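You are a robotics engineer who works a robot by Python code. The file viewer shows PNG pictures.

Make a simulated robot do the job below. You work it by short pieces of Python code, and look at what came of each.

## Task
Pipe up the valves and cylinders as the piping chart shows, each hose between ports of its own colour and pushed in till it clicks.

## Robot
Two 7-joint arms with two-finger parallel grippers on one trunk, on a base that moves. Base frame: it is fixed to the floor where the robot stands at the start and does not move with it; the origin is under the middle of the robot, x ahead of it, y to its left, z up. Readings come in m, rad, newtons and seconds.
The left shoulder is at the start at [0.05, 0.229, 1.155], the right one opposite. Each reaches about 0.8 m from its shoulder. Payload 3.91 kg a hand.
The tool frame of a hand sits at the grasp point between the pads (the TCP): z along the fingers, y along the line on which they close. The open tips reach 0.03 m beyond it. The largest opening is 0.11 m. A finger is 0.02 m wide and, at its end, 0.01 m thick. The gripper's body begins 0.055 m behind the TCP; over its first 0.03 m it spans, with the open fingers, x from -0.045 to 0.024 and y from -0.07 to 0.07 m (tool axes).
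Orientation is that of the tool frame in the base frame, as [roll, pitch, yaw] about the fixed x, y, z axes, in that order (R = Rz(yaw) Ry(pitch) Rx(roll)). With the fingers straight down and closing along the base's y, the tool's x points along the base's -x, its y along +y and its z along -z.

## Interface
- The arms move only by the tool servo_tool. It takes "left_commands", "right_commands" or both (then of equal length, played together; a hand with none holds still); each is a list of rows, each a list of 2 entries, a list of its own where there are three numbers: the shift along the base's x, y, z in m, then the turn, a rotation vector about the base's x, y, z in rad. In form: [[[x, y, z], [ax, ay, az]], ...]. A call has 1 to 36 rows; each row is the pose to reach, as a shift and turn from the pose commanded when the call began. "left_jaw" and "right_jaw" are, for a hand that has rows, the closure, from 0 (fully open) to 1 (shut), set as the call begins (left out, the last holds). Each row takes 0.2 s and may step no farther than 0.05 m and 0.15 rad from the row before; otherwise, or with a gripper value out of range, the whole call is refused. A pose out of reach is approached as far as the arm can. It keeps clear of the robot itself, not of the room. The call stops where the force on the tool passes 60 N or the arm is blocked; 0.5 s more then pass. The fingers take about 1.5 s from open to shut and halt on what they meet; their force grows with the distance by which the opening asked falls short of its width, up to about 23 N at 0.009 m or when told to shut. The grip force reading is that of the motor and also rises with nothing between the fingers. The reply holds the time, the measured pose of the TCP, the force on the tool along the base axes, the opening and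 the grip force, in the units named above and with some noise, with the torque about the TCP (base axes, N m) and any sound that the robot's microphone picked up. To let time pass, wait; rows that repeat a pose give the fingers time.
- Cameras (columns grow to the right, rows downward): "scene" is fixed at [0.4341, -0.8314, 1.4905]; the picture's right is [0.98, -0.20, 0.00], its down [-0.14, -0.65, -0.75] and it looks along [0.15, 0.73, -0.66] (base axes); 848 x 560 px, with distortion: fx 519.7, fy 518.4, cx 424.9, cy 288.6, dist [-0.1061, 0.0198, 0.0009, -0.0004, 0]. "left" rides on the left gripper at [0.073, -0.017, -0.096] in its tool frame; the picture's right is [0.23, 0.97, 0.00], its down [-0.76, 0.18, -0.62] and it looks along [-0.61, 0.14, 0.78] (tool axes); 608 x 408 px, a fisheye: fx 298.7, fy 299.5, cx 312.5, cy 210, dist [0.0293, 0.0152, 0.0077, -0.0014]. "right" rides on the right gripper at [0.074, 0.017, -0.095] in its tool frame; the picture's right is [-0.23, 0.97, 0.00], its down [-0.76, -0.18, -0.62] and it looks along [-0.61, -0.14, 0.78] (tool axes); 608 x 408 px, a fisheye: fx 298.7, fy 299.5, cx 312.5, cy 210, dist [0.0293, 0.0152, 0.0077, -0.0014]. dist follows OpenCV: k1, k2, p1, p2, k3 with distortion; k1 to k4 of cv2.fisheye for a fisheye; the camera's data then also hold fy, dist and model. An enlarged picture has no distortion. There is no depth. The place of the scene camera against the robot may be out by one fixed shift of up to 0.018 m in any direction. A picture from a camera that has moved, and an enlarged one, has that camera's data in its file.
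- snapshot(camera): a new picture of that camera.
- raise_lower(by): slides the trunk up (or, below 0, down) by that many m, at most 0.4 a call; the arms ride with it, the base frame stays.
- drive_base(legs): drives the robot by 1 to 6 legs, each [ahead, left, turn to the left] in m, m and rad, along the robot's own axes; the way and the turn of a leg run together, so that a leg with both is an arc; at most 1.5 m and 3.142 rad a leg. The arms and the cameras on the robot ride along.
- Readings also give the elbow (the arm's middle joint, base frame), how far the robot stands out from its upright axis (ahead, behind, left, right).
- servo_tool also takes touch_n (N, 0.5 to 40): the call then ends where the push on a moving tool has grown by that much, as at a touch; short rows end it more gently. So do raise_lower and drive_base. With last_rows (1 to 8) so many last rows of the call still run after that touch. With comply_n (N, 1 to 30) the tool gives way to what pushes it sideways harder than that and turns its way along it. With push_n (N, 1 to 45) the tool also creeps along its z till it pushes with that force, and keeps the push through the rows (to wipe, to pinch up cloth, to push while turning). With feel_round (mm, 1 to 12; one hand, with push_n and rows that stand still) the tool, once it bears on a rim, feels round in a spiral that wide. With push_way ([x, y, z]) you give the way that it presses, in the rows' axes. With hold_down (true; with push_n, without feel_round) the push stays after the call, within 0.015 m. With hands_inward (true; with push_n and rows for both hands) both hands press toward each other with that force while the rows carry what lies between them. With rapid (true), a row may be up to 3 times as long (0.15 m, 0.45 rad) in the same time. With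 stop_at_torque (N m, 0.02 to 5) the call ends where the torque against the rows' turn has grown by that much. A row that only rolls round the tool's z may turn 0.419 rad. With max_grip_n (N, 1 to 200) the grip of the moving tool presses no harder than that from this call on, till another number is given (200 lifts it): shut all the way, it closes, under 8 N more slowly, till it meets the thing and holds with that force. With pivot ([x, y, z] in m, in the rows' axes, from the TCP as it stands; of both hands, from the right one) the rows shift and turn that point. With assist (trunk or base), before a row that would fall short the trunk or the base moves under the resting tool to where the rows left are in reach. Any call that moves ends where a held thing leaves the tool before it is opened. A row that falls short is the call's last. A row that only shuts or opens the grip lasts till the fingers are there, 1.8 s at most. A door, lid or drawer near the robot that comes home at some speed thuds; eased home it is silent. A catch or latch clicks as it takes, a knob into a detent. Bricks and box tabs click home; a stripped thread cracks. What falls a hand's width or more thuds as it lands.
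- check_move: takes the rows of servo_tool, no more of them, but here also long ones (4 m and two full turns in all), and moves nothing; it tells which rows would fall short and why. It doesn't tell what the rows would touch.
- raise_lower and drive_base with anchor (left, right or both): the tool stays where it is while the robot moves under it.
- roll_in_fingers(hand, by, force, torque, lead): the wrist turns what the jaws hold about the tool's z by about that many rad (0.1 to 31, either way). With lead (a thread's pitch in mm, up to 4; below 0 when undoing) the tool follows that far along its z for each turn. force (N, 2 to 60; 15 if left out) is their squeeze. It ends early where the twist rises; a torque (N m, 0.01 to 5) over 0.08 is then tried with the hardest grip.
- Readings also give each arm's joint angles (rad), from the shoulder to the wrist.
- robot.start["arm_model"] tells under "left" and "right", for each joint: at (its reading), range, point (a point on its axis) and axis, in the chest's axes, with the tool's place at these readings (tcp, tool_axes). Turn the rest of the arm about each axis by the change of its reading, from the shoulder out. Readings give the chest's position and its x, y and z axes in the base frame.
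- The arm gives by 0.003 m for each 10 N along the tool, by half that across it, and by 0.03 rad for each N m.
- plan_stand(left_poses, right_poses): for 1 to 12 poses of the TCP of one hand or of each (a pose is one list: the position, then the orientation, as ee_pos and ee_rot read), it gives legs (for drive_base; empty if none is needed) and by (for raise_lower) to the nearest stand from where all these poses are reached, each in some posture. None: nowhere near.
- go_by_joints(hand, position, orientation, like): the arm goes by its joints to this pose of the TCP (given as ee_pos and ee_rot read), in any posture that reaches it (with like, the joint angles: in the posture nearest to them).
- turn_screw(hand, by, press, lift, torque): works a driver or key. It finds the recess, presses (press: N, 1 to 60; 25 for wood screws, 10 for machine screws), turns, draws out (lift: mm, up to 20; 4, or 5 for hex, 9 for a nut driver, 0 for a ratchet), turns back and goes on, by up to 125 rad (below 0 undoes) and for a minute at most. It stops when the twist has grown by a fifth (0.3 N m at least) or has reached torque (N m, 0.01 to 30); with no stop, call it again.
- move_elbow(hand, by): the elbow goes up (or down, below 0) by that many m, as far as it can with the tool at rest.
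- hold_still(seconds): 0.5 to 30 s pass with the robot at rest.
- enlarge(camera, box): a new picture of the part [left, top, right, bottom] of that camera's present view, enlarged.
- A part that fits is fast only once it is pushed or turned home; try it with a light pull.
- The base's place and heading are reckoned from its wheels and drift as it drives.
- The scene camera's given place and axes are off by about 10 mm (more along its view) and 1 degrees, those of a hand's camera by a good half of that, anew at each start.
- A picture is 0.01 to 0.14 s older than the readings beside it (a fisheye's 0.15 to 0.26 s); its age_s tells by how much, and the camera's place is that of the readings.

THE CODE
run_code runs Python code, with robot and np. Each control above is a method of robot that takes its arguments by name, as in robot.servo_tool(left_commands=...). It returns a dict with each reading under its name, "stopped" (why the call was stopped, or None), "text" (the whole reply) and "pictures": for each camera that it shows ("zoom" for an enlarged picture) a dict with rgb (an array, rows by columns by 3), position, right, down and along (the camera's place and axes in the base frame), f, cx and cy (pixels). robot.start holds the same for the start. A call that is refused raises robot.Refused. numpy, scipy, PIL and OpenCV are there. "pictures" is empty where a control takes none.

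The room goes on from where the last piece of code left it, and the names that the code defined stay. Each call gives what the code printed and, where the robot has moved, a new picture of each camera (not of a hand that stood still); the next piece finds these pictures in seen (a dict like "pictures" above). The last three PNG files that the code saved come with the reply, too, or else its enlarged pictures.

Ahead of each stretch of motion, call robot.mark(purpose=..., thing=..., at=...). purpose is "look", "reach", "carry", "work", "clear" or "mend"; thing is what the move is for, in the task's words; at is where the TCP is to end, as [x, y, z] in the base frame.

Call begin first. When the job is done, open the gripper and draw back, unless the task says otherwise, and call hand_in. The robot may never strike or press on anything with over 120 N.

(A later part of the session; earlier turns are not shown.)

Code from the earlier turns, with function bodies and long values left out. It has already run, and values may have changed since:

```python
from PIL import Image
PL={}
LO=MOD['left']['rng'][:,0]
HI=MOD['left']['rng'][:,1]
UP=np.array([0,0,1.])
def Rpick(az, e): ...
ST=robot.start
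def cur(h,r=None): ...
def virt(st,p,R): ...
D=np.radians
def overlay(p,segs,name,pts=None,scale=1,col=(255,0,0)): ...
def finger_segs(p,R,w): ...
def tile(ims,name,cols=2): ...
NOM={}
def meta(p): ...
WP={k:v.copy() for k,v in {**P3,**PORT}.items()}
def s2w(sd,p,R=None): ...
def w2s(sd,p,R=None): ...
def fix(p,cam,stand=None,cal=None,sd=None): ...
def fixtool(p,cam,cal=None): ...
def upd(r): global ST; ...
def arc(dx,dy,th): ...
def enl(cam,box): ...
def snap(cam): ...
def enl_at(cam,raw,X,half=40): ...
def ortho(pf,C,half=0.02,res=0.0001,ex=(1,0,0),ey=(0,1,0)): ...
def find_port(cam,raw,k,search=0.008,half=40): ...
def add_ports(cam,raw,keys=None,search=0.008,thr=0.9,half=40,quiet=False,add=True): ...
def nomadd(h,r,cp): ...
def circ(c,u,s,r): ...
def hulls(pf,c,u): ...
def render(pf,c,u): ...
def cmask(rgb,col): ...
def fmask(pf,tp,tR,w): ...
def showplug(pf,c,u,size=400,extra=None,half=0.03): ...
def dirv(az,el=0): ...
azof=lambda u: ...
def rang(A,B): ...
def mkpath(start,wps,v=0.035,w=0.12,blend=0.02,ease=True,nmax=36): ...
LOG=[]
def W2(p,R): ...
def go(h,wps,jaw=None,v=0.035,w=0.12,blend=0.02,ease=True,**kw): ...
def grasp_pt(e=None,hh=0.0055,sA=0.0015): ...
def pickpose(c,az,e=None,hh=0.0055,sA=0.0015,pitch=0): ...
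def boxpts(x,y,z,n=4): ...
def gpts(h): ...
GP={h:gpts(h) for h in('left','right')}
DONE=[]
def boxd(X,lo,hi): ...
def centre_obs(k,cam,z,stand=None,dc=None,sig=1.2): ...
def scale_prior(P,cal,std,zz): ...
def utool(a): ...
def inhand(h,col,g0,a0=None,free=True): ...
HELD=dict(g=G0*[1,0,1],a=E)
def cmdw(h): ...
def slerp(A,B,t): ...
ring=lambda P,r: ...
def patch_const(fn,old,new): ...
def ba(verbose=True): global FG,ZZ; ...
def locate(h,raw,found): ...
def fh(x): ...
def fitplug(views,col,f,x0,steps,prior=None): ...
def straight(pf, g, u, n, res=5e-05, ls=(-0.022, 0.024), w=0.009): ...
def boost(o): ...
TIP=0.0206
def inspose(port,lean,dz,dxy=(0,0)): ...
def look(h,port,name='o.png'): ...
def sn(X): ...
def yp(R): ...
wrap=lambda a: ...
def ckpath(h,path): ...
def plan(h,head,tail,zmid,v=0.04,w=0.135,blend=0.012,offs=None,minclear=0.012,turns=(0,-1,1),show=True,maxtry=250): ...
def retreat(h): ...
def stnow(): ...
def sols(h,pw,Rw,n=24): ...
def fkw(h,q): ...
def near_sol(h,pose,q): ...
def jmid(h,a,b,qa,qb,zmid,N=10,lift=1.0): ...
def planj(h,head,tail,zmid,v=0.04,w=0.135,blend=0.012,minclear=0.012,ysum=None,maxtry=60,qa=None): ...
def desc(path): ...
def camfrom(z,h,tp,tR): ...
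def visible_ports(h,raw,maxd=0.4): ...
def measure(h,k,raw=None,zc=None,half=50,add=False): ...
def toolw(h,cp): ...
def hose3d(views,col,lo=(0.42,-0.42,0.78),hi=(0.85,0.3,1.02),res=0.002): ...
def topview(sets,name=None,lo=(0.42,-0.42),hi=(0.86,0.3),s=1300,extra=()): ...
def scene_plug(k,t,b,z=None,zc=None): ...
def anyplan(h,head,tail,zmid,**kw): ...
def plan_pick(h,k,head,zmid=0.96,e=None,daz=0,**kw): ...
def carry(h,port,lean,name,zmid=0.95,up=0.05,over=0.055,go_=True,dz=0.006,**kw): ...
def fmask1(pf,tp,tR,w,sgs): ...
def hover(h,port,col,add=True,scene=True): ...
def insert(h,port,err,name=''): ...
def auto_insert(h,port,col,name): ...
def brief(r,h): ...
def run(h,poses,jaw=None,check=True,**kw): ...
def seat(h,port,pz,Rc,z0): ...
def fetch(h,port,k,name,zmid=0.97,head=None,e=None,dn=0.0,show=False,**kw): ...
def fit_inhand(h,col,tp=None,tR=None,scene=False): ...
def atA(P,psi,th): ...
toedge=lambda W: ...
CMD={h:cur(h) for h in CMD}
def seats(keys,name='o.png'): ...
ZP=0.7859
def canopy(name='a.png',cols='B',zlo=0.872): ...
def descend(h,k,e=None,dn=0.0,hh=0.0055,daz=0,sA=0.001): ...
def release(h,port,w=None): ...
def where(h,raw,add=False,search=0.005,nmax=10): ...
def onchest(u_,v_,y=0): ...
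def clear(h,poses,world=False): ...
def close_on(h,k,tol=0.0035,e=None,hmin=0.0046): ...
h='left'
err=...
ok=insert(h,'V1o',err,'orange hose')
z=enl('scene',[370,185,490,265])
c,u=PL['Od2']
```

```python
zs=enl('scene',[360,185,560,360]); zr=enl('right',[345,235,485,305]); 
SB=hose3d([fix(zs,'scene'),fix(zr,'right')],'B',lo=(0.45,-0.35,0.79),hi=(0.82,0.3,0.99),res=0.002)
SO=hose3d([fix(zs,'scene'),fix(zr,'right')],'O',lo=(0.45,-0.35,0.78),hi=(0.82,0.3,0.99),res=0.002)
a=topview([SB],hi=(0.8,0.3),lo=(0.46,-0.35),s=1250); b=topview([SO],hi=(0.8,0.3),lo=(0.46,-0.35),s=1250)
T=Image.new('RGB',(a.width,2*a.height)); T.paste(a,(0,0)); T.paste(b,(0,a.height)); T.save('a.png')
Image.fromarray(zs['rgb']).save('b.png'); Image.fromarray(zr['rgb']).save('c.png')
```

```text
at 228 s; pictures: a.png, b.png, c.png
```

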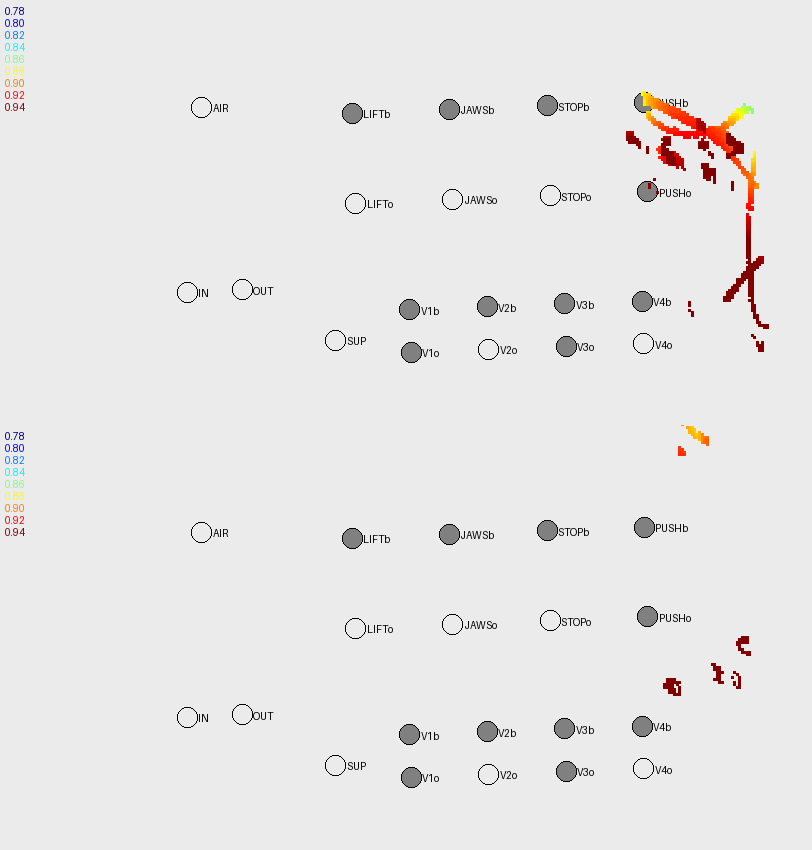

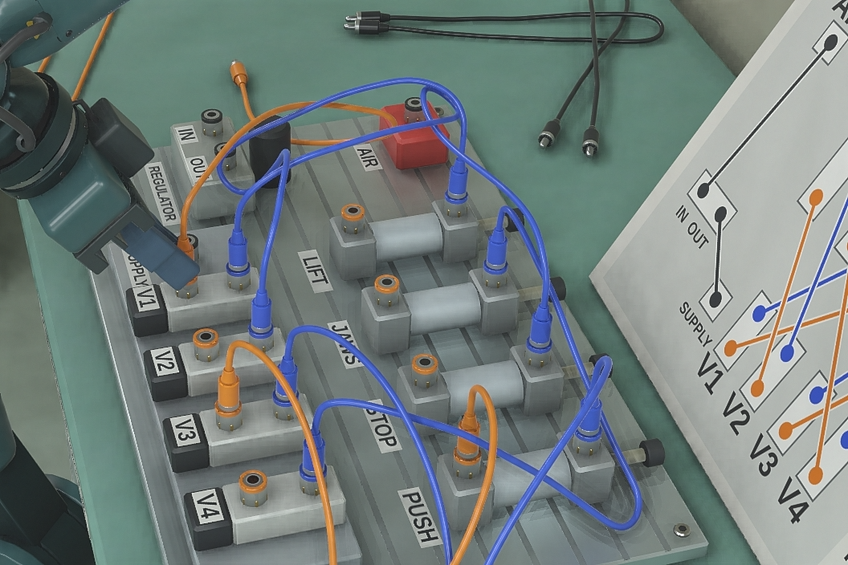

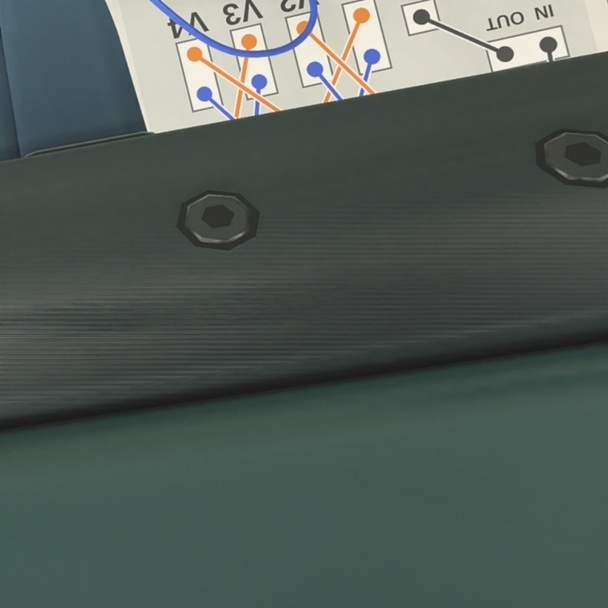

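```python
zr=enl('right',[380,50,590,225]); 
SB=hose3d([fix(zs,'scene'),fix(zr,'right')],'B',lo=(0.45,-0.35,0.79),hi=(0.82,0.3,0.99),res=0.002)
SO=hose3d([fix(zs,'scene'),fix(zr,'right')],'O',lo=(0.45,-0.35,0.78),hi=(0.82,0.3,0.99),res=0.002)
a=topview([SB],hi=(0.8,0.3),lo=(0.46,-0.35),s=1250); b=topview([SO],hi=(0.8,0.3),lo=(0.46,-0.35),s=1250)
T=Image.new('RGB',(a.width,2*a.height)); T.paste(a,(0,0)); T.paste(b,(0,a.height)); T.save('a.png')
Image.fromarray(zr['rgb']).save('c.png')
```

```text
at 228 s; pictures: a.png, c.png
```

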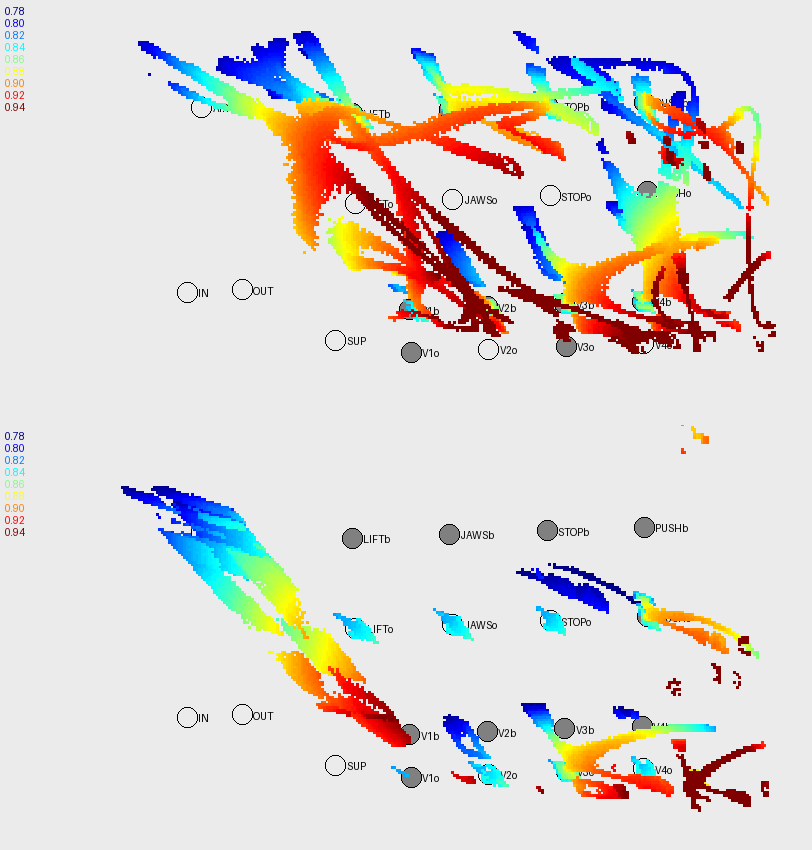

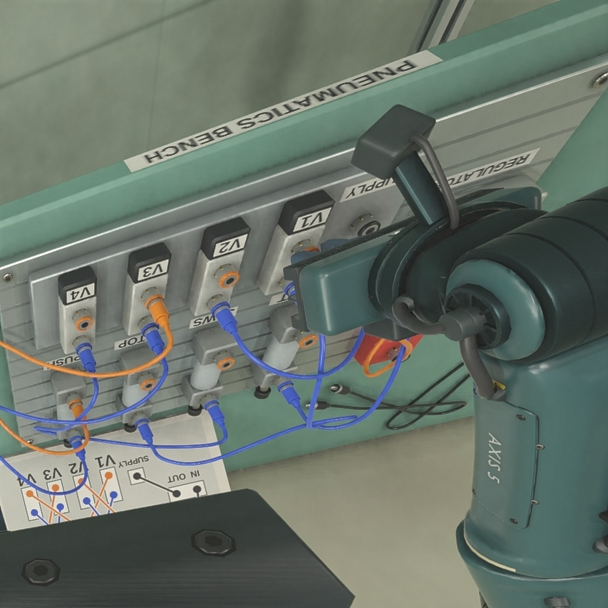

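```python
c,u=PL['Od2']; HELD_=dict(HELD)
for e in (42,45):
    p,R=pickpose(c,azof(u),e=D(e)); print(e,clear(h,[(p,R)],True)); 
    for q,el,m in sols(h,p,R,n=12)[:4]: print('   ',q.round(2),np.round(el,2),round(m,2))
    HELD.update(g=grasp_pt(D(e)),a=D(e))
    for lean in (140,150,160,170,180,190,200):
        pi_,Ri=inspose('STOPo',lean,-0.0105); s_=sols(h,pi_,Ri,n=8)
        print('  lean',lean,clear(h,[(pi_,Ri)],True),len(s_),max([round(m,2) for q,el,m in s_],default=None))
HELD.update(HELD_); print(ST['left_joint angles'])
```

```text
42 {'chart': 0.24, 'table': 0.0312, 'panel': 0.0057, 'plugs': 0.0116, 'chest': 0.2179}
    [ 0.64  1.21 -1.48  2.08  0.99 -1.9   0.17] [ 0.13  0.51 -0.1 ] 0.1
    [ 0.64  1.21 -1.48  2.08 -2.15  1.9  -2.97] [ 0.13  0.51 -0.1 ] 0.03
  lean 140 {'chart': 0.1988, 'table': 0.0915, 'panel': 0.0454, 'plugs': 0.0046, 'chest': 0.1566} 6 0.48
  lean 150 {'chart': 0.2096, 'table': 0.0915, 'panel': 0.0454, 'plugs': 0.0155, 'chest': 0.1519} 4 0.46
  lean 160 {'chart': 0.2203, 'table': 0.0915, 'panel': 0.0454, 'plugs': 0.0155, 'chest': 0.1507} 5 0.32
  lean 170 {'chart': 0.2305, 'table': 0.0915, 'panel': 0.0454, 'plugs': 0.0155, 'chest': 0.1543} 6 0.32
  lean 180 {'chart': 0.2352, 'table': 0.0915, 'panel': 0.0454, 'plugs': 0.0147, 'chest': 0.1641} 6 0.35
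  lean 190 {'chart': 0.2324, 'table': 0.0915, 'panel': 0.0454, 'plugs': 0.0143, 'chest': 0.1813} 6 0.38
  lean 200 {'chart': 0.2227, 'table': 0.0915, 'panel': 0.0454, 'plugs': 0.0155, 'chest': 0.2038} 2 0.39
45 {'chart': 0.2454, 'table': 0.0358, 'panel': 0.0115, 'plugs': 0.016, 'chest': 0.215}
    [ 0.62  1.25 -1.46  2.11  0.98 -1.85  0.16] [ 0.12  0.52 -0.09] 0.15
    [ 0.62  1.25 -1.46  2.11 -2.16  1.85 -2.99] [ 0.12  0.52 -0.09] 0.02
  lean 140 {'chart': 0.2001, 'table': 0.0837, 'panel': 0.0376, 'plugs': -0.0009, 'chest': 0.1539} 6 0.47
  lean 150 {'chart': 0.2112, 'table': 0.0837, 'panel': 0.0376, 'plugs': 0.0114, 'chest': 0.1505} 4 0.46
  lean 160 {'chart': 0.2221, 'table': 0.0837, 'panel': 0.0376, 'plugs': 0.0112, 'chest': 0.1497} 5 0.33
  lean 170 {'chart': 0.2325, 'table': 0.0837, 'panel': 0.0376, 'plugs': 0.0112, 'chest': 0.1516} 5 0.32
  lean 180 {'chart': 0.2384, 'table': 0.0837, 'panel': 0.0376, 'plugs': 0.0113, 'chest': 0.1615} 6 0.36
  lean 190 {'chart': 0.2348, 'table': 0.0837, 'panel': 0.0376, 'plugs': 0.0112, 'chest': 0.1792} 6 0.39
  lean 200 {'chart': 0.2246, 'table': 0.0837, 'panel': 0.0376, 'plugs': 0.0112, 'chest': 0.2031} 2 0.34
[1.428, 0.208, -2.07, 2.159, 1.059, -1.836, 3.002]
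at 228 s; pictures: none, as the robot has not moved
```

```python
HELD.update(g=grasp_pt(D(45)),a=D(45))
for lean in (70,80,90,100,110,120,130):
    pi_,Ri=inspose('STOPo',lean,-0.0105); s_=sols(h,pi_,Ri,n=10)
    print('  lean',lean,clear(h,[(pi_,Ri)],True),len(s_),[(q.round(1).tolist(),round(m,2)) for q,el,m in sorted(s_,key=lambda s:-s[2])[:2]])
HELD.update(HELD_)
p0,R0_=cmdw(h); ps,th=yp(R0_); print(p0,np.degrees([ps,th]))
head=[(p0+[-0.008,-0.002,0.018],Rpick(ps,th-D(1))),(p0+[-0.012,0.0,0.05],Rpick(ps,th-D(6))),(p0+[-0.005,0.01,0.11],Rpick(ps,th-D(14)))]
print(clear(h,head,True))
path=plan_pick(h,'Od2',head,1.0,e=D(45))
if path: desc(path)
```

```text
lean 70 {'chart': 0.1161, 'table': 0.0837, 'panel': 0.0386, 'plugs': 0.0033, 'chest': 0.2983} 8 [([0.3, 0.5, -0.4, 1.8, 1.2, -1.2, -0.8], np.float64(0.75)), ([0.7, 0.9, -1.1, 1.8, 1.5, -0.8, -0.6], np.float64(0.75))]
  lean 80 {'chart': 0.1251, 'table': 0.0837, 'panel': 0.0386, 'plugs': 0.0148, 'chest': 0.2708} 7 [([0.2, 0.5, -0.4, 1.9, 1.0, -1.2, -0.6], np.float64(0.66)), ([0.7, 0.9, -1.0, 1.9, 1.2, -0.7, -0.3], np.float64(0.66))]
  lean 90 {'chart': 0.136, 'table': 0.0837, 'panel': 0.0386, 'plugs': 0.0137, 'chest': 0.2407} 7 [([0.2, 0.5, -0.4, 1.9, 0.8, -1.1, -0.3], np.float64(0.57)), ([0.6, 0.9, -1.0, 1.9, 0.9, -0.7, 0.1], np.float64(0.57))]
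  lean 100 {'chart': 0.1485, 'table': 0.0837, 'panel': 0.0397, 'plugs': 0.0177, 'chest': 0.2115} 7 [([0.1, 0.5, -0.4, 2.0, 0.6, -1.1, -0.1], np.float64(0.51)), ([0.6, 0.9, -1.1, 2.0, 0.6, -0.8, 0.5], np.float64(0.51))]
  lean 110 {'chart': 0.1622, 'table': 0.0837, 'panel': 0.0376, 'plugs': 0.0052, 'chest': 0.1866} 6 [([0.1, 0.5, -0.4, 2.1, 0.4, -1.1, 0.2], np.float64(0.46)), ([0.6, 0.9, -1.1, 2.1, 0.4, -0.9, 0.7], np.float64(0.46))]
  lean 120 {'chart': 0.1767, 'table': 0.0837, 'panel': 0.0376, 'plugs': -0.0061, 'chest': 0.1687} 4 [([0.1, 0.4, -0.5, 2.1, 0.2, -1.2, 0.4], np.float64(0.44)), ([0.6, 0.8, -1.1, 2.1, 0.2, -1.1, 1.0], np.float64(0.44))]
  lean 130 {'chart': 0.1891, 'table': 0.0837, 'panel': 0.0376, 'plugs': -0.0031, 'chest': 0.1576} 4 [([0.1, 0.4, -0.6, 2.1, -0.0, -1.3, 0.6], np.float64(0.44)), ([0.6, 0.7, -1.2, 2.1, 0.1, -1.3, 1.1], np.float64(0.44))]
[ 0.4995 -0.0319  0.8729] [191.     125.7995]
{'chart': 0.3501, 'table': 0.1348, 'panel': 0.098, 'plugs': 0.0809, 'chest': 0.0197}
at pick {'chart': 0.2454, 'table': 0.0358, 'panel': 0.0115, 'plugs': 0.016, 'chest': 0.215}
no plan: 
plan 0 0.68 (np.float64(-103.0), 0.5, 0.5, (0, -0.06)) 22 {'chart': 0.2553, 'table': 0.0658, 'panel': 0.03, 'plugs': 0.0359, 'chest': 0.0194}
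[ 0.497 -0.03   0.885] [191. 125.] ytilt 0.0
[ 0.492 -0.025  0.949] [191. 116.] ytilt 0.0
[ 0.505 -0.013  0.993] [184. 107.] ytilt 0.0
[0.519 0.002 1.005] [171.  99.] ytilt 0.0
[0.533 0.024 1.009] [158.  90.] ytilt 0.0
[0.546 0.053 1.004] [146.  82.] ytilt 0.0
[0.56  0.089 0.991] [133.  74.] ytilt 0.0
[0.574 0.132 0.969] [121.  66.] ytilt 0.0
[0.588 0.183 0.939] [108.  58.] ytilt 0.0
[0.601 0.241 0.901] [95. 49.] ytilt 0.0
[0.608 0.273 0.852] [89. 45.] ytilt 0.0
at 228 s; pictures: scene
```

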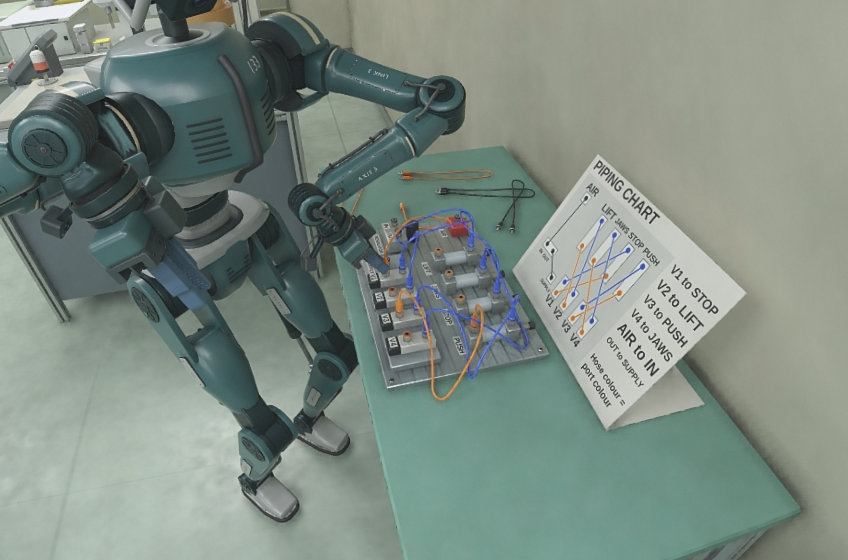

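```python
release(h,'V1o')
robot.mark(purpose='reach',thing='free plug of the orange hose from V1',at=list(map(float,path[-1][0]-0.03*UP)))
r=run(h,path)
k='Od2'; raw=snap(h); nomadd(h,ST,raw); im,off=measure(h,k,raw); im.save('o.png')
```

```text
t=229.0  p=[0.5007, -0.0295, 0.8722] F=[0.5, -0.9, -0.4] w=0.0284  
t=233.7  p=[0.6079, 0.2717, 0.8378] F=[-0.2, 0.5, -0.5] w=0.0284  q=[1.178, 1.267, -2.025, 2.176, 1.114, -1.766, 0.234]
Od2 at [0.6094 0.281  0.7859] az 88.2 moved [ 0.1 -1.3  0. ] score 274 tool-cmd [ 0.2 -1.9 -0.5] in tool [-27.3  -0.1  46.5]
at 234 s; pictures: scene, left, o.png
```

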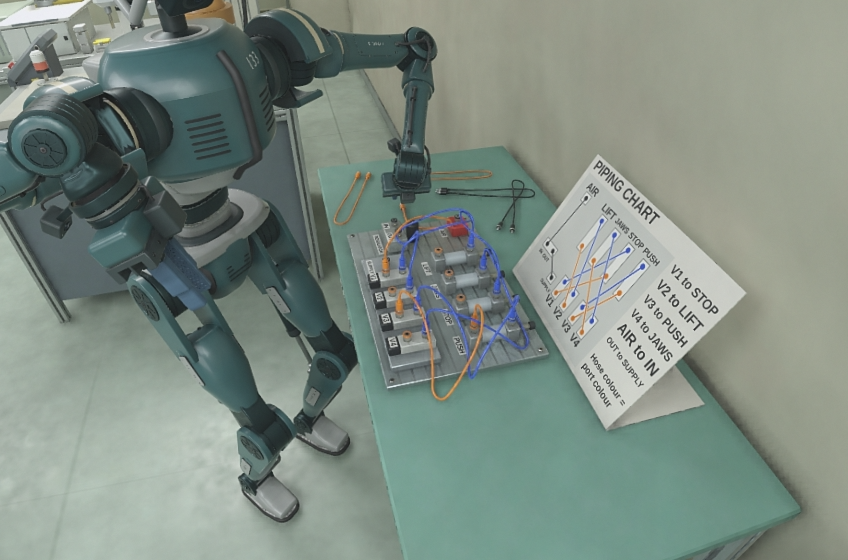

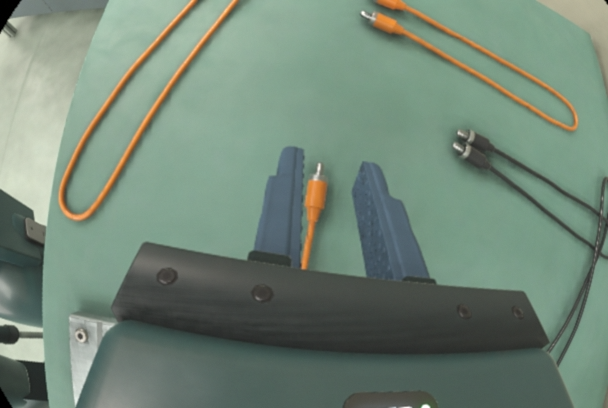

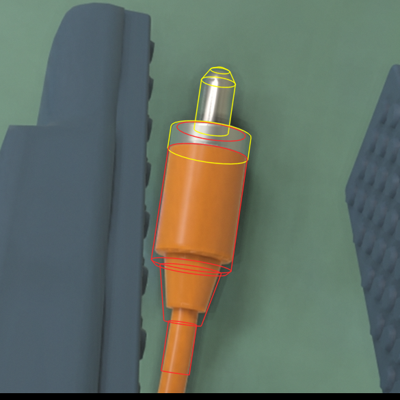

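```python
ok=descend(h,k,e=D(45),hh=0.006); print(ok,HELD)
```

```text
Od2 at [0.6096 0.281  0.7859] az 88.2 moved [ 0.2 -0.   0. ] score 275 tool-cmd [ 0.1 -1.9 -0.5] in tool [-27.3   0.1  46.5]
t=235.5  p=[0.6075, 0.2716, 0.8096] F=[0.3, -0.3, 0.1] w=0.0187  
Od2 at [0.6094 0.2814 0.7859] az 88.4 moved [-0.2  0.4  0. ] score 242 tool-cmd [-0.4 -1.6  1. ] in tool [-6.4  0.2 26.7]
 h 4.8 sA 0.2 y 0.2 yaw -0.5
t=236.0  p=[0.6075, 0.2716, 0.8095] F=[0.1, 0.2, -0.1] w=0.0106  
 in hand: ds,dh,dy mm [ 1.4 -0.1 -0.2] pitch,yaw deg [0.4 0.2] score 97
True {'g': array([-0.0064,  0.    ,  0.0267]), 'a': 0.784751105735392}
at 236 s; pictures: scene, left, o.png
```

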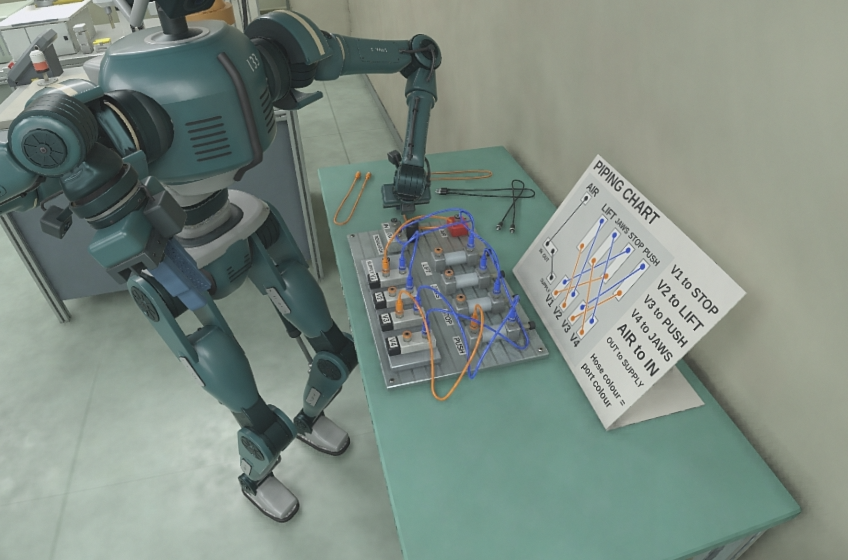

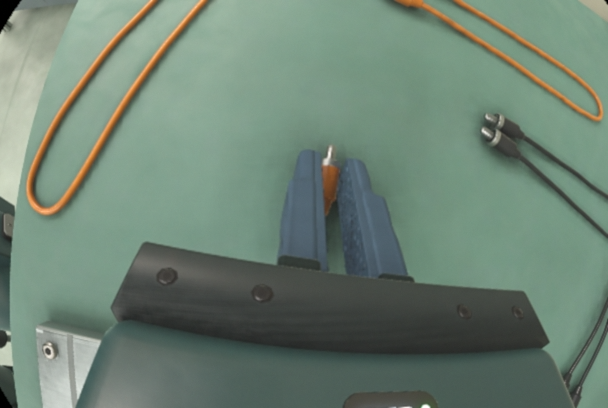

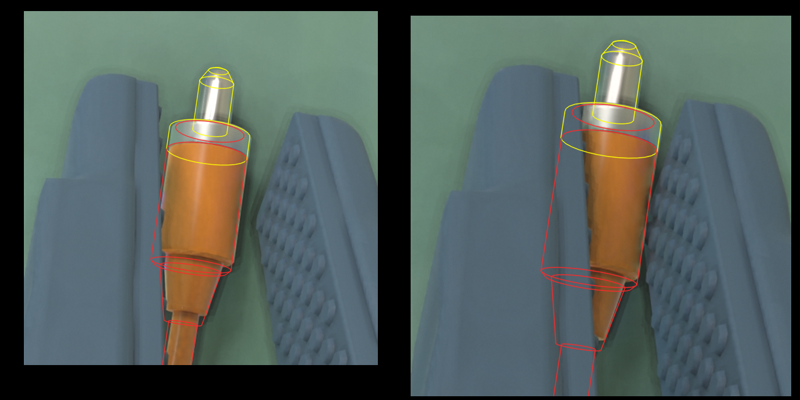

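```python
prev={'left':1,'right':1}
for r in LOG:
    for hh_ in ('left','right'):
        if hh_+'_width' not in r: continue
        w=r[hh_+'_width']
        if 0.009<w<0.0125 and prev[hh_]>0.013:
            p,R=cur(hh_,r); cz=(p+R@np.array([-0.0097,0,0.0302]))[2]; print(hh_,r['clock'],w,'corner z',round(cz,4),'h~',round((ZP-cz)*1e3,1),'theta',round(np.degrees(yp(R)[1])),r[hh_+'_contact_force'])
        prev[hh_]=w
port='STOPo'
p0,R0_=cmdw(h); pi_,Ri=inspose(port,95,0.006); print(pi_)
wps=[(p0+0.02*UP,R0_),(p0+[0.003,-0.005,0.08],Rpick(D(89),D(50))),(np.array([0.62,0.2,0.975]),Rpick(D(90),D(70))),(np.array([0.63,0.09,1.01]),Rpick(D(92),D(95))),(np.array([0.638,-0.04,1.005]),Rpick(D(94),D(122))),(pi_+[0,0.008,0.09],Ri),(pi_+0.045*UP,Ri),(pi_,Ri)]
path=mkpath(CMD[h],[W2(*x) for x in wps],v=0.03,w=0.12,blend=0.012)
cl=clear(h,path); t=ckpath(h,path); print(len(path),cl,t[:300])
zs=enl('scene',[360,185,520,300])
```

```text
right 15.1 0.0103 corner z 0.784 h~ 1.9 theta 33 [0.4, 1.0, -0.1]
right 38.0 0.0107 corner z 0.7795 h~ 6.4 theta 36 [0.4, -1.3, 2.9]
right 56.7 0.0106 corner z 0.7795 h~ 6.4 theta 36 [-0.6, 0.3, -0.1]
right 74.4 0.0107 corner z 0.7808 h~ 5.1 theta 36 [0.7, -0.4, -0.3]
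right 90.3 0.0104 corner z 0.7802 h~ 5.7 theta 36 [0.4, -0.5, 0.8]
right 107.2 0.0106 corner z 0.7811 h~ 4.8 theta 36 [-0.1, 0.2, 0.3]
right 123.2 0.0107 corner z 0.781 h~ 4.9 theta 36 [-0.5, -0.2, 0.1]
right 155.3 0.0111 corner z 0.7807 h~ 5.2 theta 38 [1.0, -0.4, 3.4]
left 181.2 0.0103 corner z 0.7805 h~ 5.4 theta 36 [-0.2, 1.8, 0.0]
left 196.6 0.0108 corner z 0.7795 h~ 6.4 theta 36 [0.1, 0.4, -1.2]
left 212.9 0.0107 corner z 0.7825 h~ 3.4 theta 36 [0.2, -0.4, -0.5]
left 219.8 0.0105 corner z 0.7807 h~ 5.2 theta 36 [-0.4, 1.8, 3.2]
left 236.0 0.0106 corner z 0.7813 h~ 4.6 theta 45 [0.1, 0.2, -0.1]
[ 0.6414 -0.1171  0.8791]
22 {'chart': 0.1507, 'table': 0.0456, 'panel': 0.0152, 'plugs': 0.0227, 'chest': 0.1961} every row is in reach
at 236 s; pictures: scene, 1176_zoom.png
```

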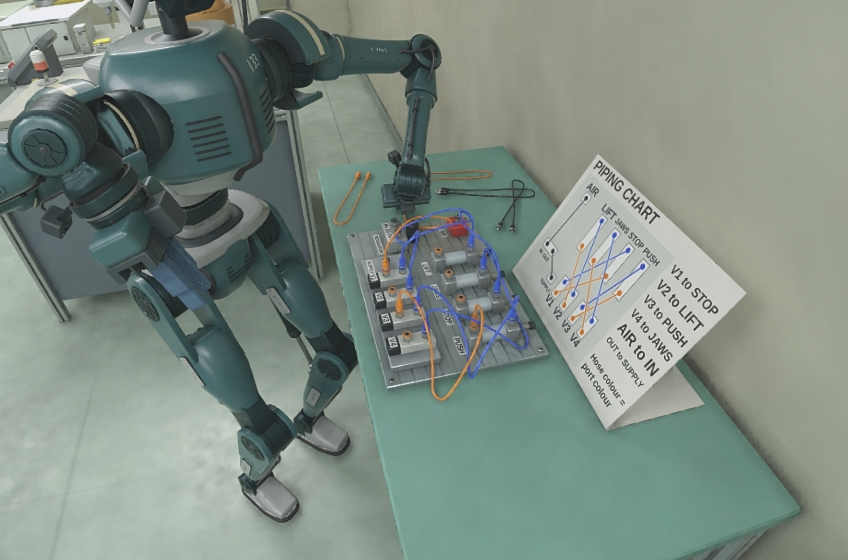

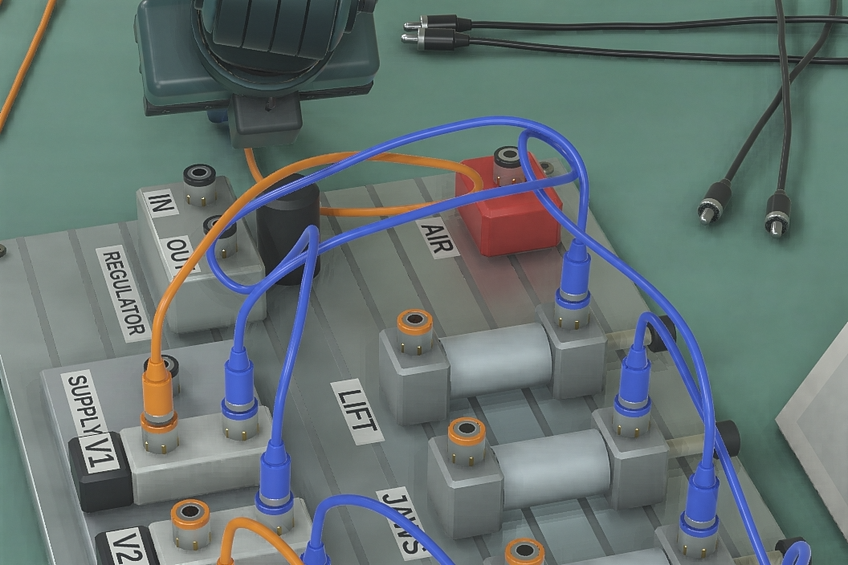

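```python
robot.mark(purpose='carry',thing='orange hose from V1 to STOP',at=list(map(float,path[-1][0])))
r=run(h,path)
if not r['stopped']: err=hover(h,port,'O',scene=False)
```

```text
t=240.8  p=[0.6431, -0.1146, 0.8789] F=[0.0, -0.4, 0.2] w=0.0106  q=[1.171, 0.986, -1.703, 2.011, 0.653, -0.565, 0.705]
 locate 3 shift [ 0.6625 -0.3835  0.8746 -0.7902  0.9625  0.7743] cost 1.2
 in hand: ds,dh,dy mm [ 1.2 -0.  -0.2] pitch,yaw deg [0.4 0.3] score 96
 tip-port mm [ 0.3 -2.5  5.8] axis [-0.001  0.007 -1.   ] port seen True tool-cmd [ 0.1 -2.6  1. ]
at 241 s; pictures: scene, left, h.png
```

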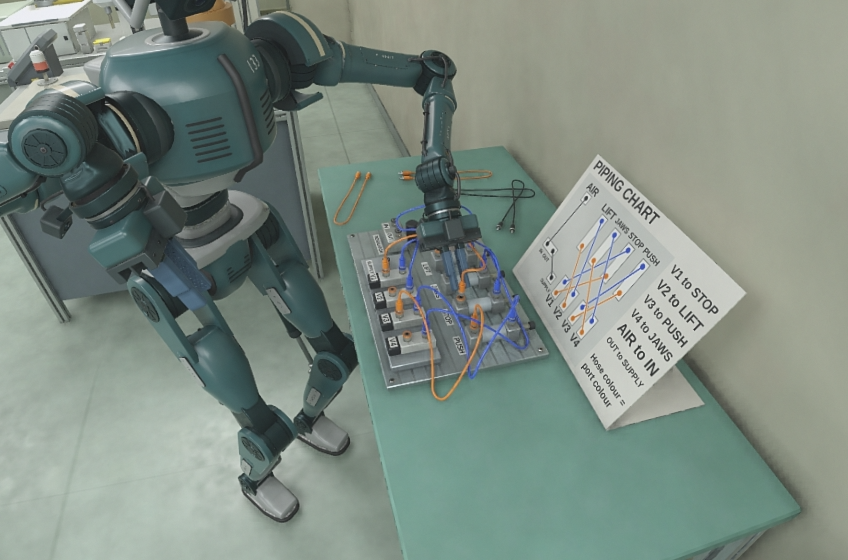

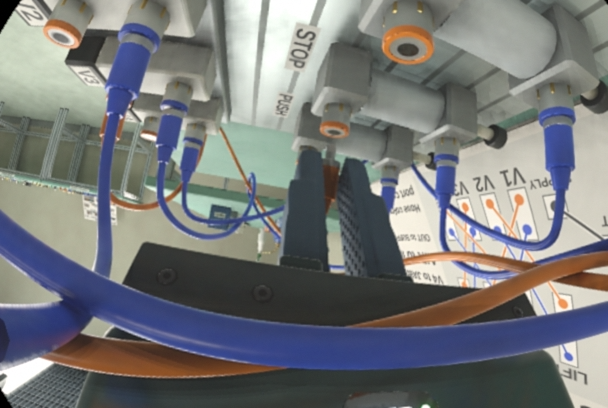

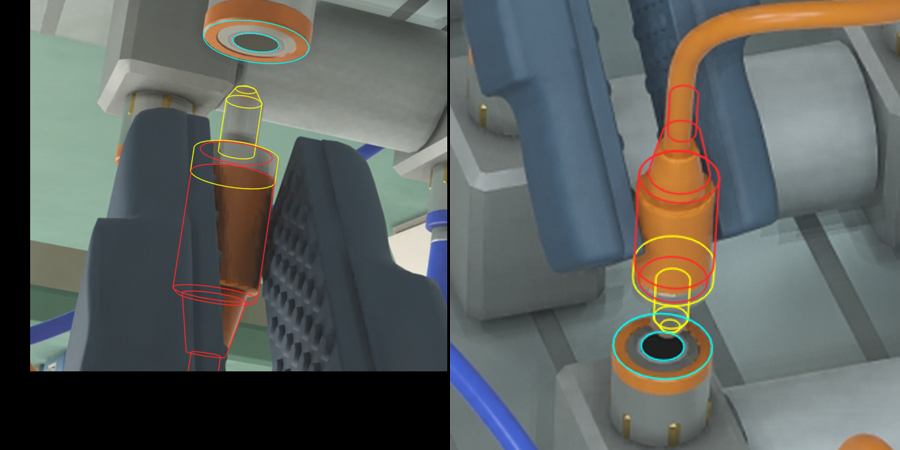

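```python
def refine(h,port,col,err):
    tp,tR=TP; ut=np.array([np.sin(HELD['a']),0,np.cos(HELD['a'])]); u=tR@ut; c=WP[port]+err-TIP*u
    zz=enl_at('scene',snap('scene'),c+0.008*u,30); pf=fix(zz,'scene')
    los=WP[port]-(tp+tR@NOM[h][0]); los/=np.linalg.norm(los); side=np.cross(UP,los); side/=np.linalg.norm(side)
    x,sc_=fitplug([(pf,None)],col,lambda x:(c+x[0]*los+x[1]*side,u),np.zeros(2),[0.001,0.001])
    f=find_port(pf,port) if False else None
    print(' along los %.1f side %.1f score %d'%(x[0]*1e3,x[1]*1e3,sc_))
    showplug(pf,c+x[0]*los+x[1]*side,u,600,extra=[ring(WP[port],0.0033),ring(WP[port],0.0076)],half=0.03).save('o.png')
    return x[0]*los,x[1]*side
d1,d2=refine(h,port,'O',err); print((err+d1)*1e3,d2*1e3)
```

```text
 along los 1.0 side -1.0 score 242
[ 0.4476 -3.3595  5.4595] [-0.9326 -0.2109  0.    ]
at 241 s; pictures: o.png
```

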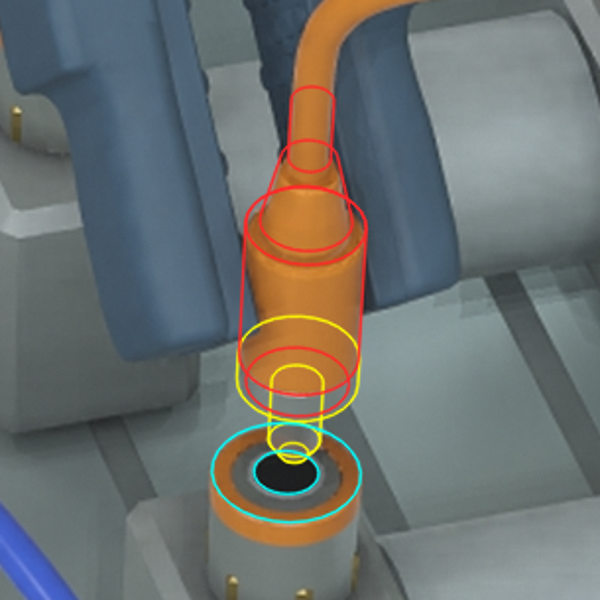

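```python
err2=err+d1+0.5*d2
ok=insert(h,'STOPo',err2,'orange hose'); print(ok,DONE)
```

```text
t=241.9  p=[0.6436, -0.1122, 0.8717] F=[-0.3, 2.7, 4.3] w=0.0106  
 depth 3.0
t=243.2  p=[0.6436, -0.1118, 0.8655] F=[1.1, 1.5, 14.9] w=0.0106 heard: snap 
 depth 9.2 snap
t=243.9  p=[0.6439, -0.1123, 0.866] F=[-0.4, -4.2, -7.2] w=0.0106  
 pull -7.2 rose 0.5
True ['V4b', 'JAWSb', 'PUSHb', 'V3b', 'PUSHo', 'V3o', 'STOPb', 'V1b', 'LIFTb', 'V2b', 'V1o', 'STOPo']
at 244 s; pictures: scene, left, o.png
```

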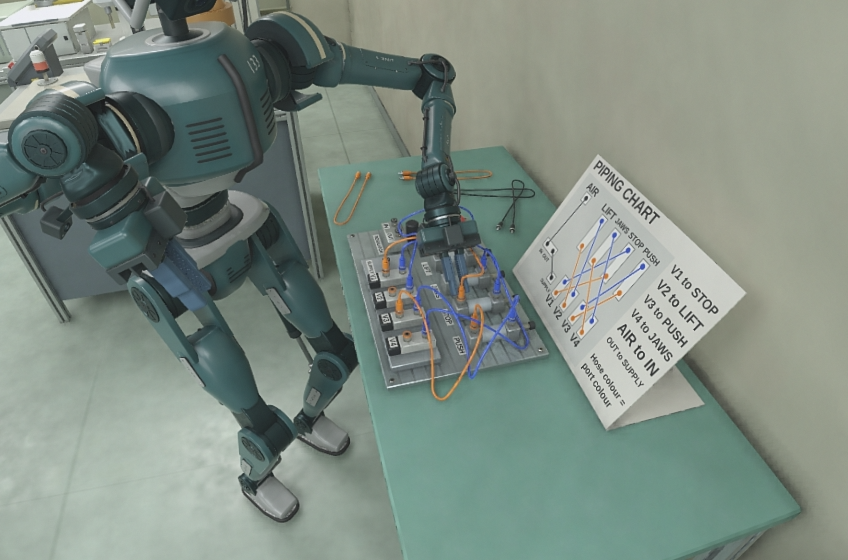

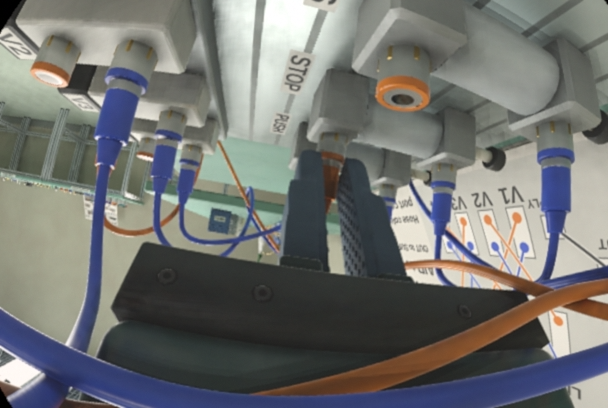

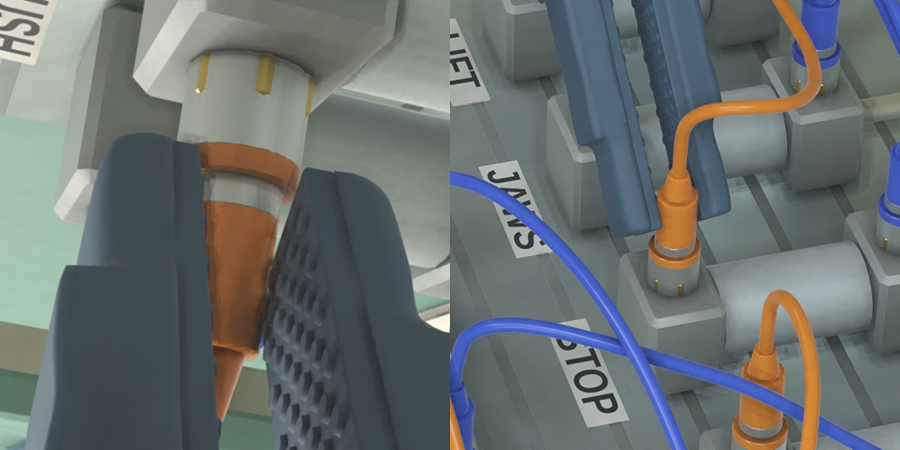

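```python
z=enl('scene',[325,160,405,230]); 
p0,R0_=cmdw(h); zt_=R0_[:,2]; ps,th=yp(R0_)
head=[(p0-0.03*zt_,R0_),(p0-0.085*zt_,R0_),(p0-0.13*zt_+0.015*UP,Rpick(ps,th-D(4)))]
print(PL['Ob1'],PL['Ob2'],head[-1][0])
path=plan_pick(h,'Ob1',head,1.0)
if path: desc(path)
```

```text
(array([0.5187, 0.4779, 0.7859]), array([0.3638, 0.9315, 0.    ])) (array([0.5464, 0.4669, 0.7859]), array([0.365, 0.931, 0.   ])) [ 0.6334 -0.0229  0.9741]
at pick {'chart': 0.4475, 'table': 0.0218, 'panel': 0.1373, 'plugs': 0.162, 'chest': 0.2118}
no plan: 
no plan: left hand would fall short: row 7, 8, 9, 10, 11, 12, 13, 14, 15, 16, 17, 18, 19, 20, 21, 22, 23, 24 (row 7: joint 4 at its end (1 is at the shoulder); short by 0.034 m and 0.052 rad; another posture of the arm reaches the last pose; with assist the robot looks for a place from which the rows are in reach)
at 244 s; pictures: scene, 1201_zoom.png
```

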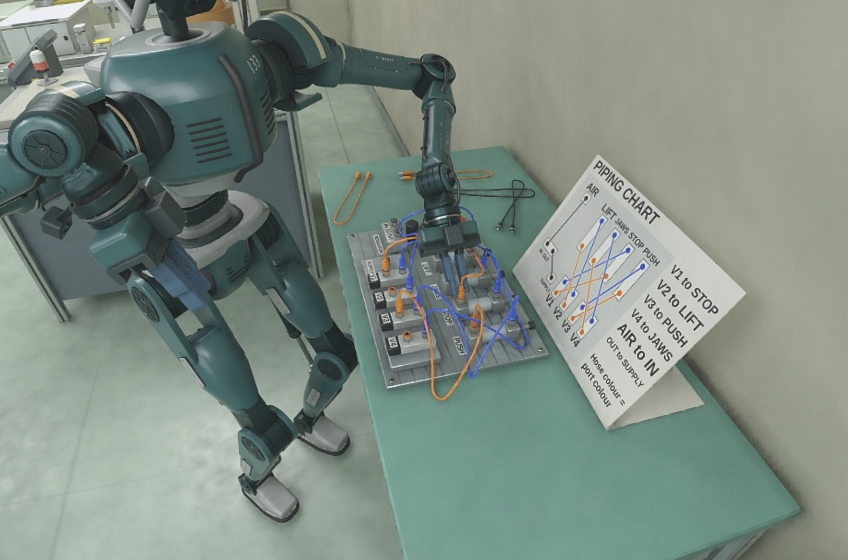

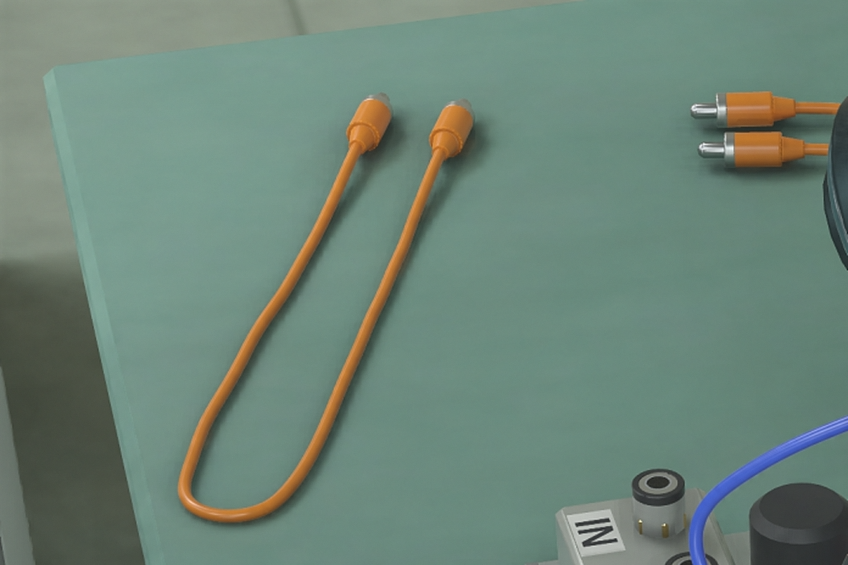

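```python
head=[(p0-0.025*zt_,R0_),(p0-0.055*zt_,R0_),(p0-0.06*zt_+[0.005,0.003,0.045],Rpick(ps,th-D(4))),(np.array([0.652,-0.04,1.0]),Rpick(ps,th-D(15)))]
pth=mkpath(CMD[h],[W2(*x) for x in head]); print(ckpath(h,pth)[:200])
for k in ('Ob1','Ob2'):
    c,u=PL[k]; p,R=pickpose(c,azof(u)); print(k,[(q.round(2).tolist(),round(m,2)) for q,el,m in sorted(sols(h,p,R,n=16),key=lambda s:-s[2])[:3]])
path=plan_pick(h,'Ob1',head,1.0)
if path: desc(path)
Image.new('RGB',(8,8)).save('o.png')
```

```text
every row is in reach
Ob1 [([-1.11, -0.04, 0.45, 2.27, -0.56, -1.35, -1.3], np.float64(0.04)), ([-1.11, -0.04, 0.45, 2.27, 2.58, 1.35, 1.84], np.float64(0.04))]
Ob2 [([-1.01, -0.02, 0.48, 2.26, -0.55, -1.41, -1.38], np.float64(0.14)), ([-1.01, -0.02, 0.48, 2.26, 2.59, 1.41, 1.76], np.float64(0.14)), ([-1.14, 0.31, 0.32, 2.26, -0.42, -1.58, -1.06], np.float64(0.01))]
at pick {'chart': 0.4475, 'table': 0.0218, 'panel': 0.1373, 'plugs': 0.162, 'chest': 0.2118}
no plan: 
no plan: left hand would fall short: row 11, 12, 13, 14, 15, 16, 17, 18, 19, 20, 21, 22, 23, 24 (row 11: joint 4 at its end (1 is at the shoulder); short by 0.041 m and 0.052 rad; another posture of the arm reaches the last pose; with assist the robot looks for a place from which the rows are in reach)
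at 244 s; pictures: scene, o.png
```

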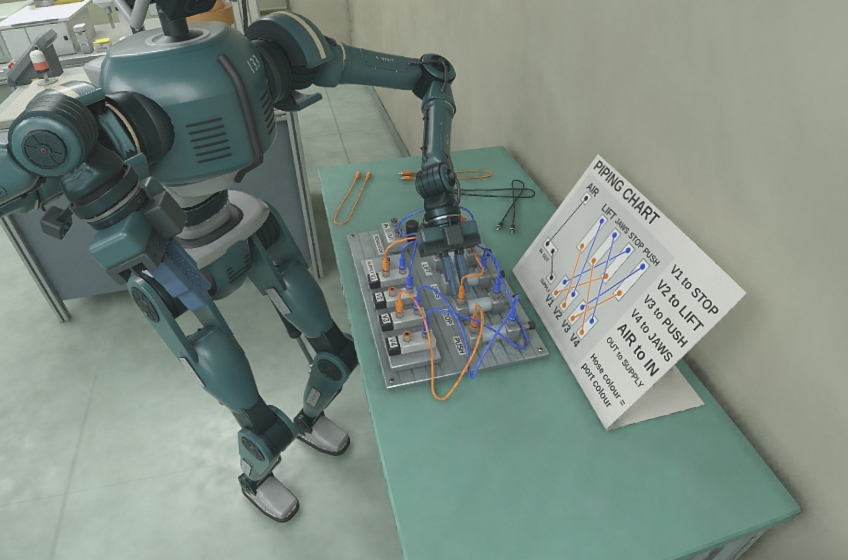

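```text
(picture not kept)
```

```python
print(stnow()); print(LO,HI)
print(LOG[-1]['text'])
```

```text
(0.2046, 0.0919, np.float64(-0.7363755249952544), 1.1896)
[-1.1519 -0.4014 -2.5656  0.0349 -2.8623 -2.0071 -3.002 ] [2.9671 2.5656 2.5656 2.5133 2.8623 2.0071 3.002 ]
clock: 243.9
left_ee_pos: [0.6439, -0.1123, 0.866]
left_ee_rot: [-3.139, 0.781, 1.673]
left_contact_force: [-0.4, -4.2, -7.2]
left_ft_torque: [-0.04, 0.01, 0.0]
left_width: 0.0106
left_gripper_force: 22.8
left_joint angles: [1.131, 0.981, -1.696, 1.988, 0.623, -0.545, 0.707]
left_elbow: [0.687, 0.2974, 1.1059]
right_ee_pos: [0.2607, -0.362, 1.1341]
right_ee_rot: [3.139, 0.359, 3.091]
right_contact_force: [0.4, 0.3, 0.2]
right_ft_torque: [0.0, 0.01, -0.01]
right_width: 0.0188
right_gripper_force: 0.1
right_joint angles: [2.086, 1.491, -1.62, 2.265, -1.279, 1.539, -3.005]
right_elbow: [-0.0892, -0.3661, 1.2105]
left joints allow a turn about the tool's z of: [4.887, -3.665]
trunk travel left (down, up): [-0.411, 0.092]
robot x, y, heading: [0.2032, 0.0907, -0.735]
stands out: [0.494, 0.295, 0.539, 0.599]
chest position: [0.2046, 0.0919, 1.1896]
chest axes: [[0.7409, -0.6716, -0.0009], [0.6716, 0.7409, 0.0002], [0.0005, -0.0007, 1.0]]
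stops so far: 2
at 244 s; pictures: none, as the robot has not moved
```

```python
def trypath(h,wps,v=0.04,w=0.135,blend=0.012):
    path=mkpath(CMD[h],[W2(*x) for x in wps],v=v,w=w,blend=blend); cl=clear(h,path); t=ckpath(h,path); print(len(path),cl,t[:260])
    return path if 'every row is in reach' in t and min(cl.values())>0.01 else None
WPT=lambda x,y,z,ps,th:(np.array([x,y,z]),Rpick(D(ps),D(th)))
for k in ('Ob1','Ob2'):
    c,u=PL[k]; p,R=pickpose(c,azof(u),sA=0.001); pre=p+0.03*UP
    wps=head+[WPT(0.65,0.09,1.01,92,95),WPT(0.64,0.22,0.975,85,68),WPT(0.595,0.37,0.915,76,48),(pre+[0.012,-0.005,0.03],R),(pre,R)]
    path=trypath(h,wps); print(k,trypath(h,wps+[(p,R)]) is not None)
Image.new('RGB',(8,8)).save('o.png')
```

```text
21 {'chart': 0.1499, 'table': 0.0518, 'panel': 0.0539, 'plugs': 0.0314, 'chest': 0.1772} left hand would fall short: row 14, 15, 16, 17, 18, 19, 20, 21 (row 14: joint 4 at its end (1 is at the shoulder); short by 0.01 m and 0.017 rad; another posture of the arm reaches the last pose; with assist the robot looks for a place from which the rows are 
22 {'chart': 0.1498, 'table': 0.0218, 'panel': 0.0537, 'plugs': 0.0313, 'chest': 0.1767} left hand would fall short: row 15, 16, 17, 18, 19, 20, 21, 22 (row 15: joint 4 at its end (1 is at the shoulder); short by 0.04 m and 0.087 rad; another posture of the arm reaches the last pose; with assist the robot looks for a place from which the rows are 
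Ob1 False
21 {'chart': 0.1497, 'table': 0.0518, 'panel': 0.0536, 'plugs': 0.0311, 'chest': 0.1823} left hand would fall short: row 15, 16, 17, 18, 19, 20, 21 (row 15: joint 4 at its end (1 is at the shoulder); short by 0.03 m and 0.07 rad; another posture of the arm reaches the last pose; with assist the robot looks for a place from which the rows are in re
21 {'chart': 0.1499, 'table': 0.0218, 'panel': 0.054, 'plugs': 0.0315, 'chest': 0.1809} left hand would fall short: row 14, 15, 16, 17, 18, 19, 20 (row 14: joint 4 at its end (1 is at the shoulder); short by 0.01 m and 0.017 rad; another posture of the arm reaches the last pose; with assist the robot looks for a place from which the rows are in r
Ob2 False
at 244 s; pictures: scene, o.png
```

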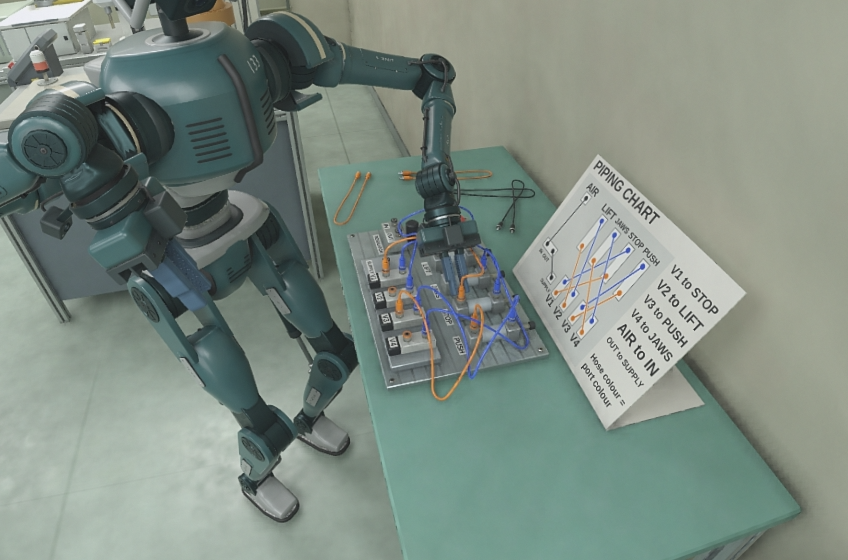

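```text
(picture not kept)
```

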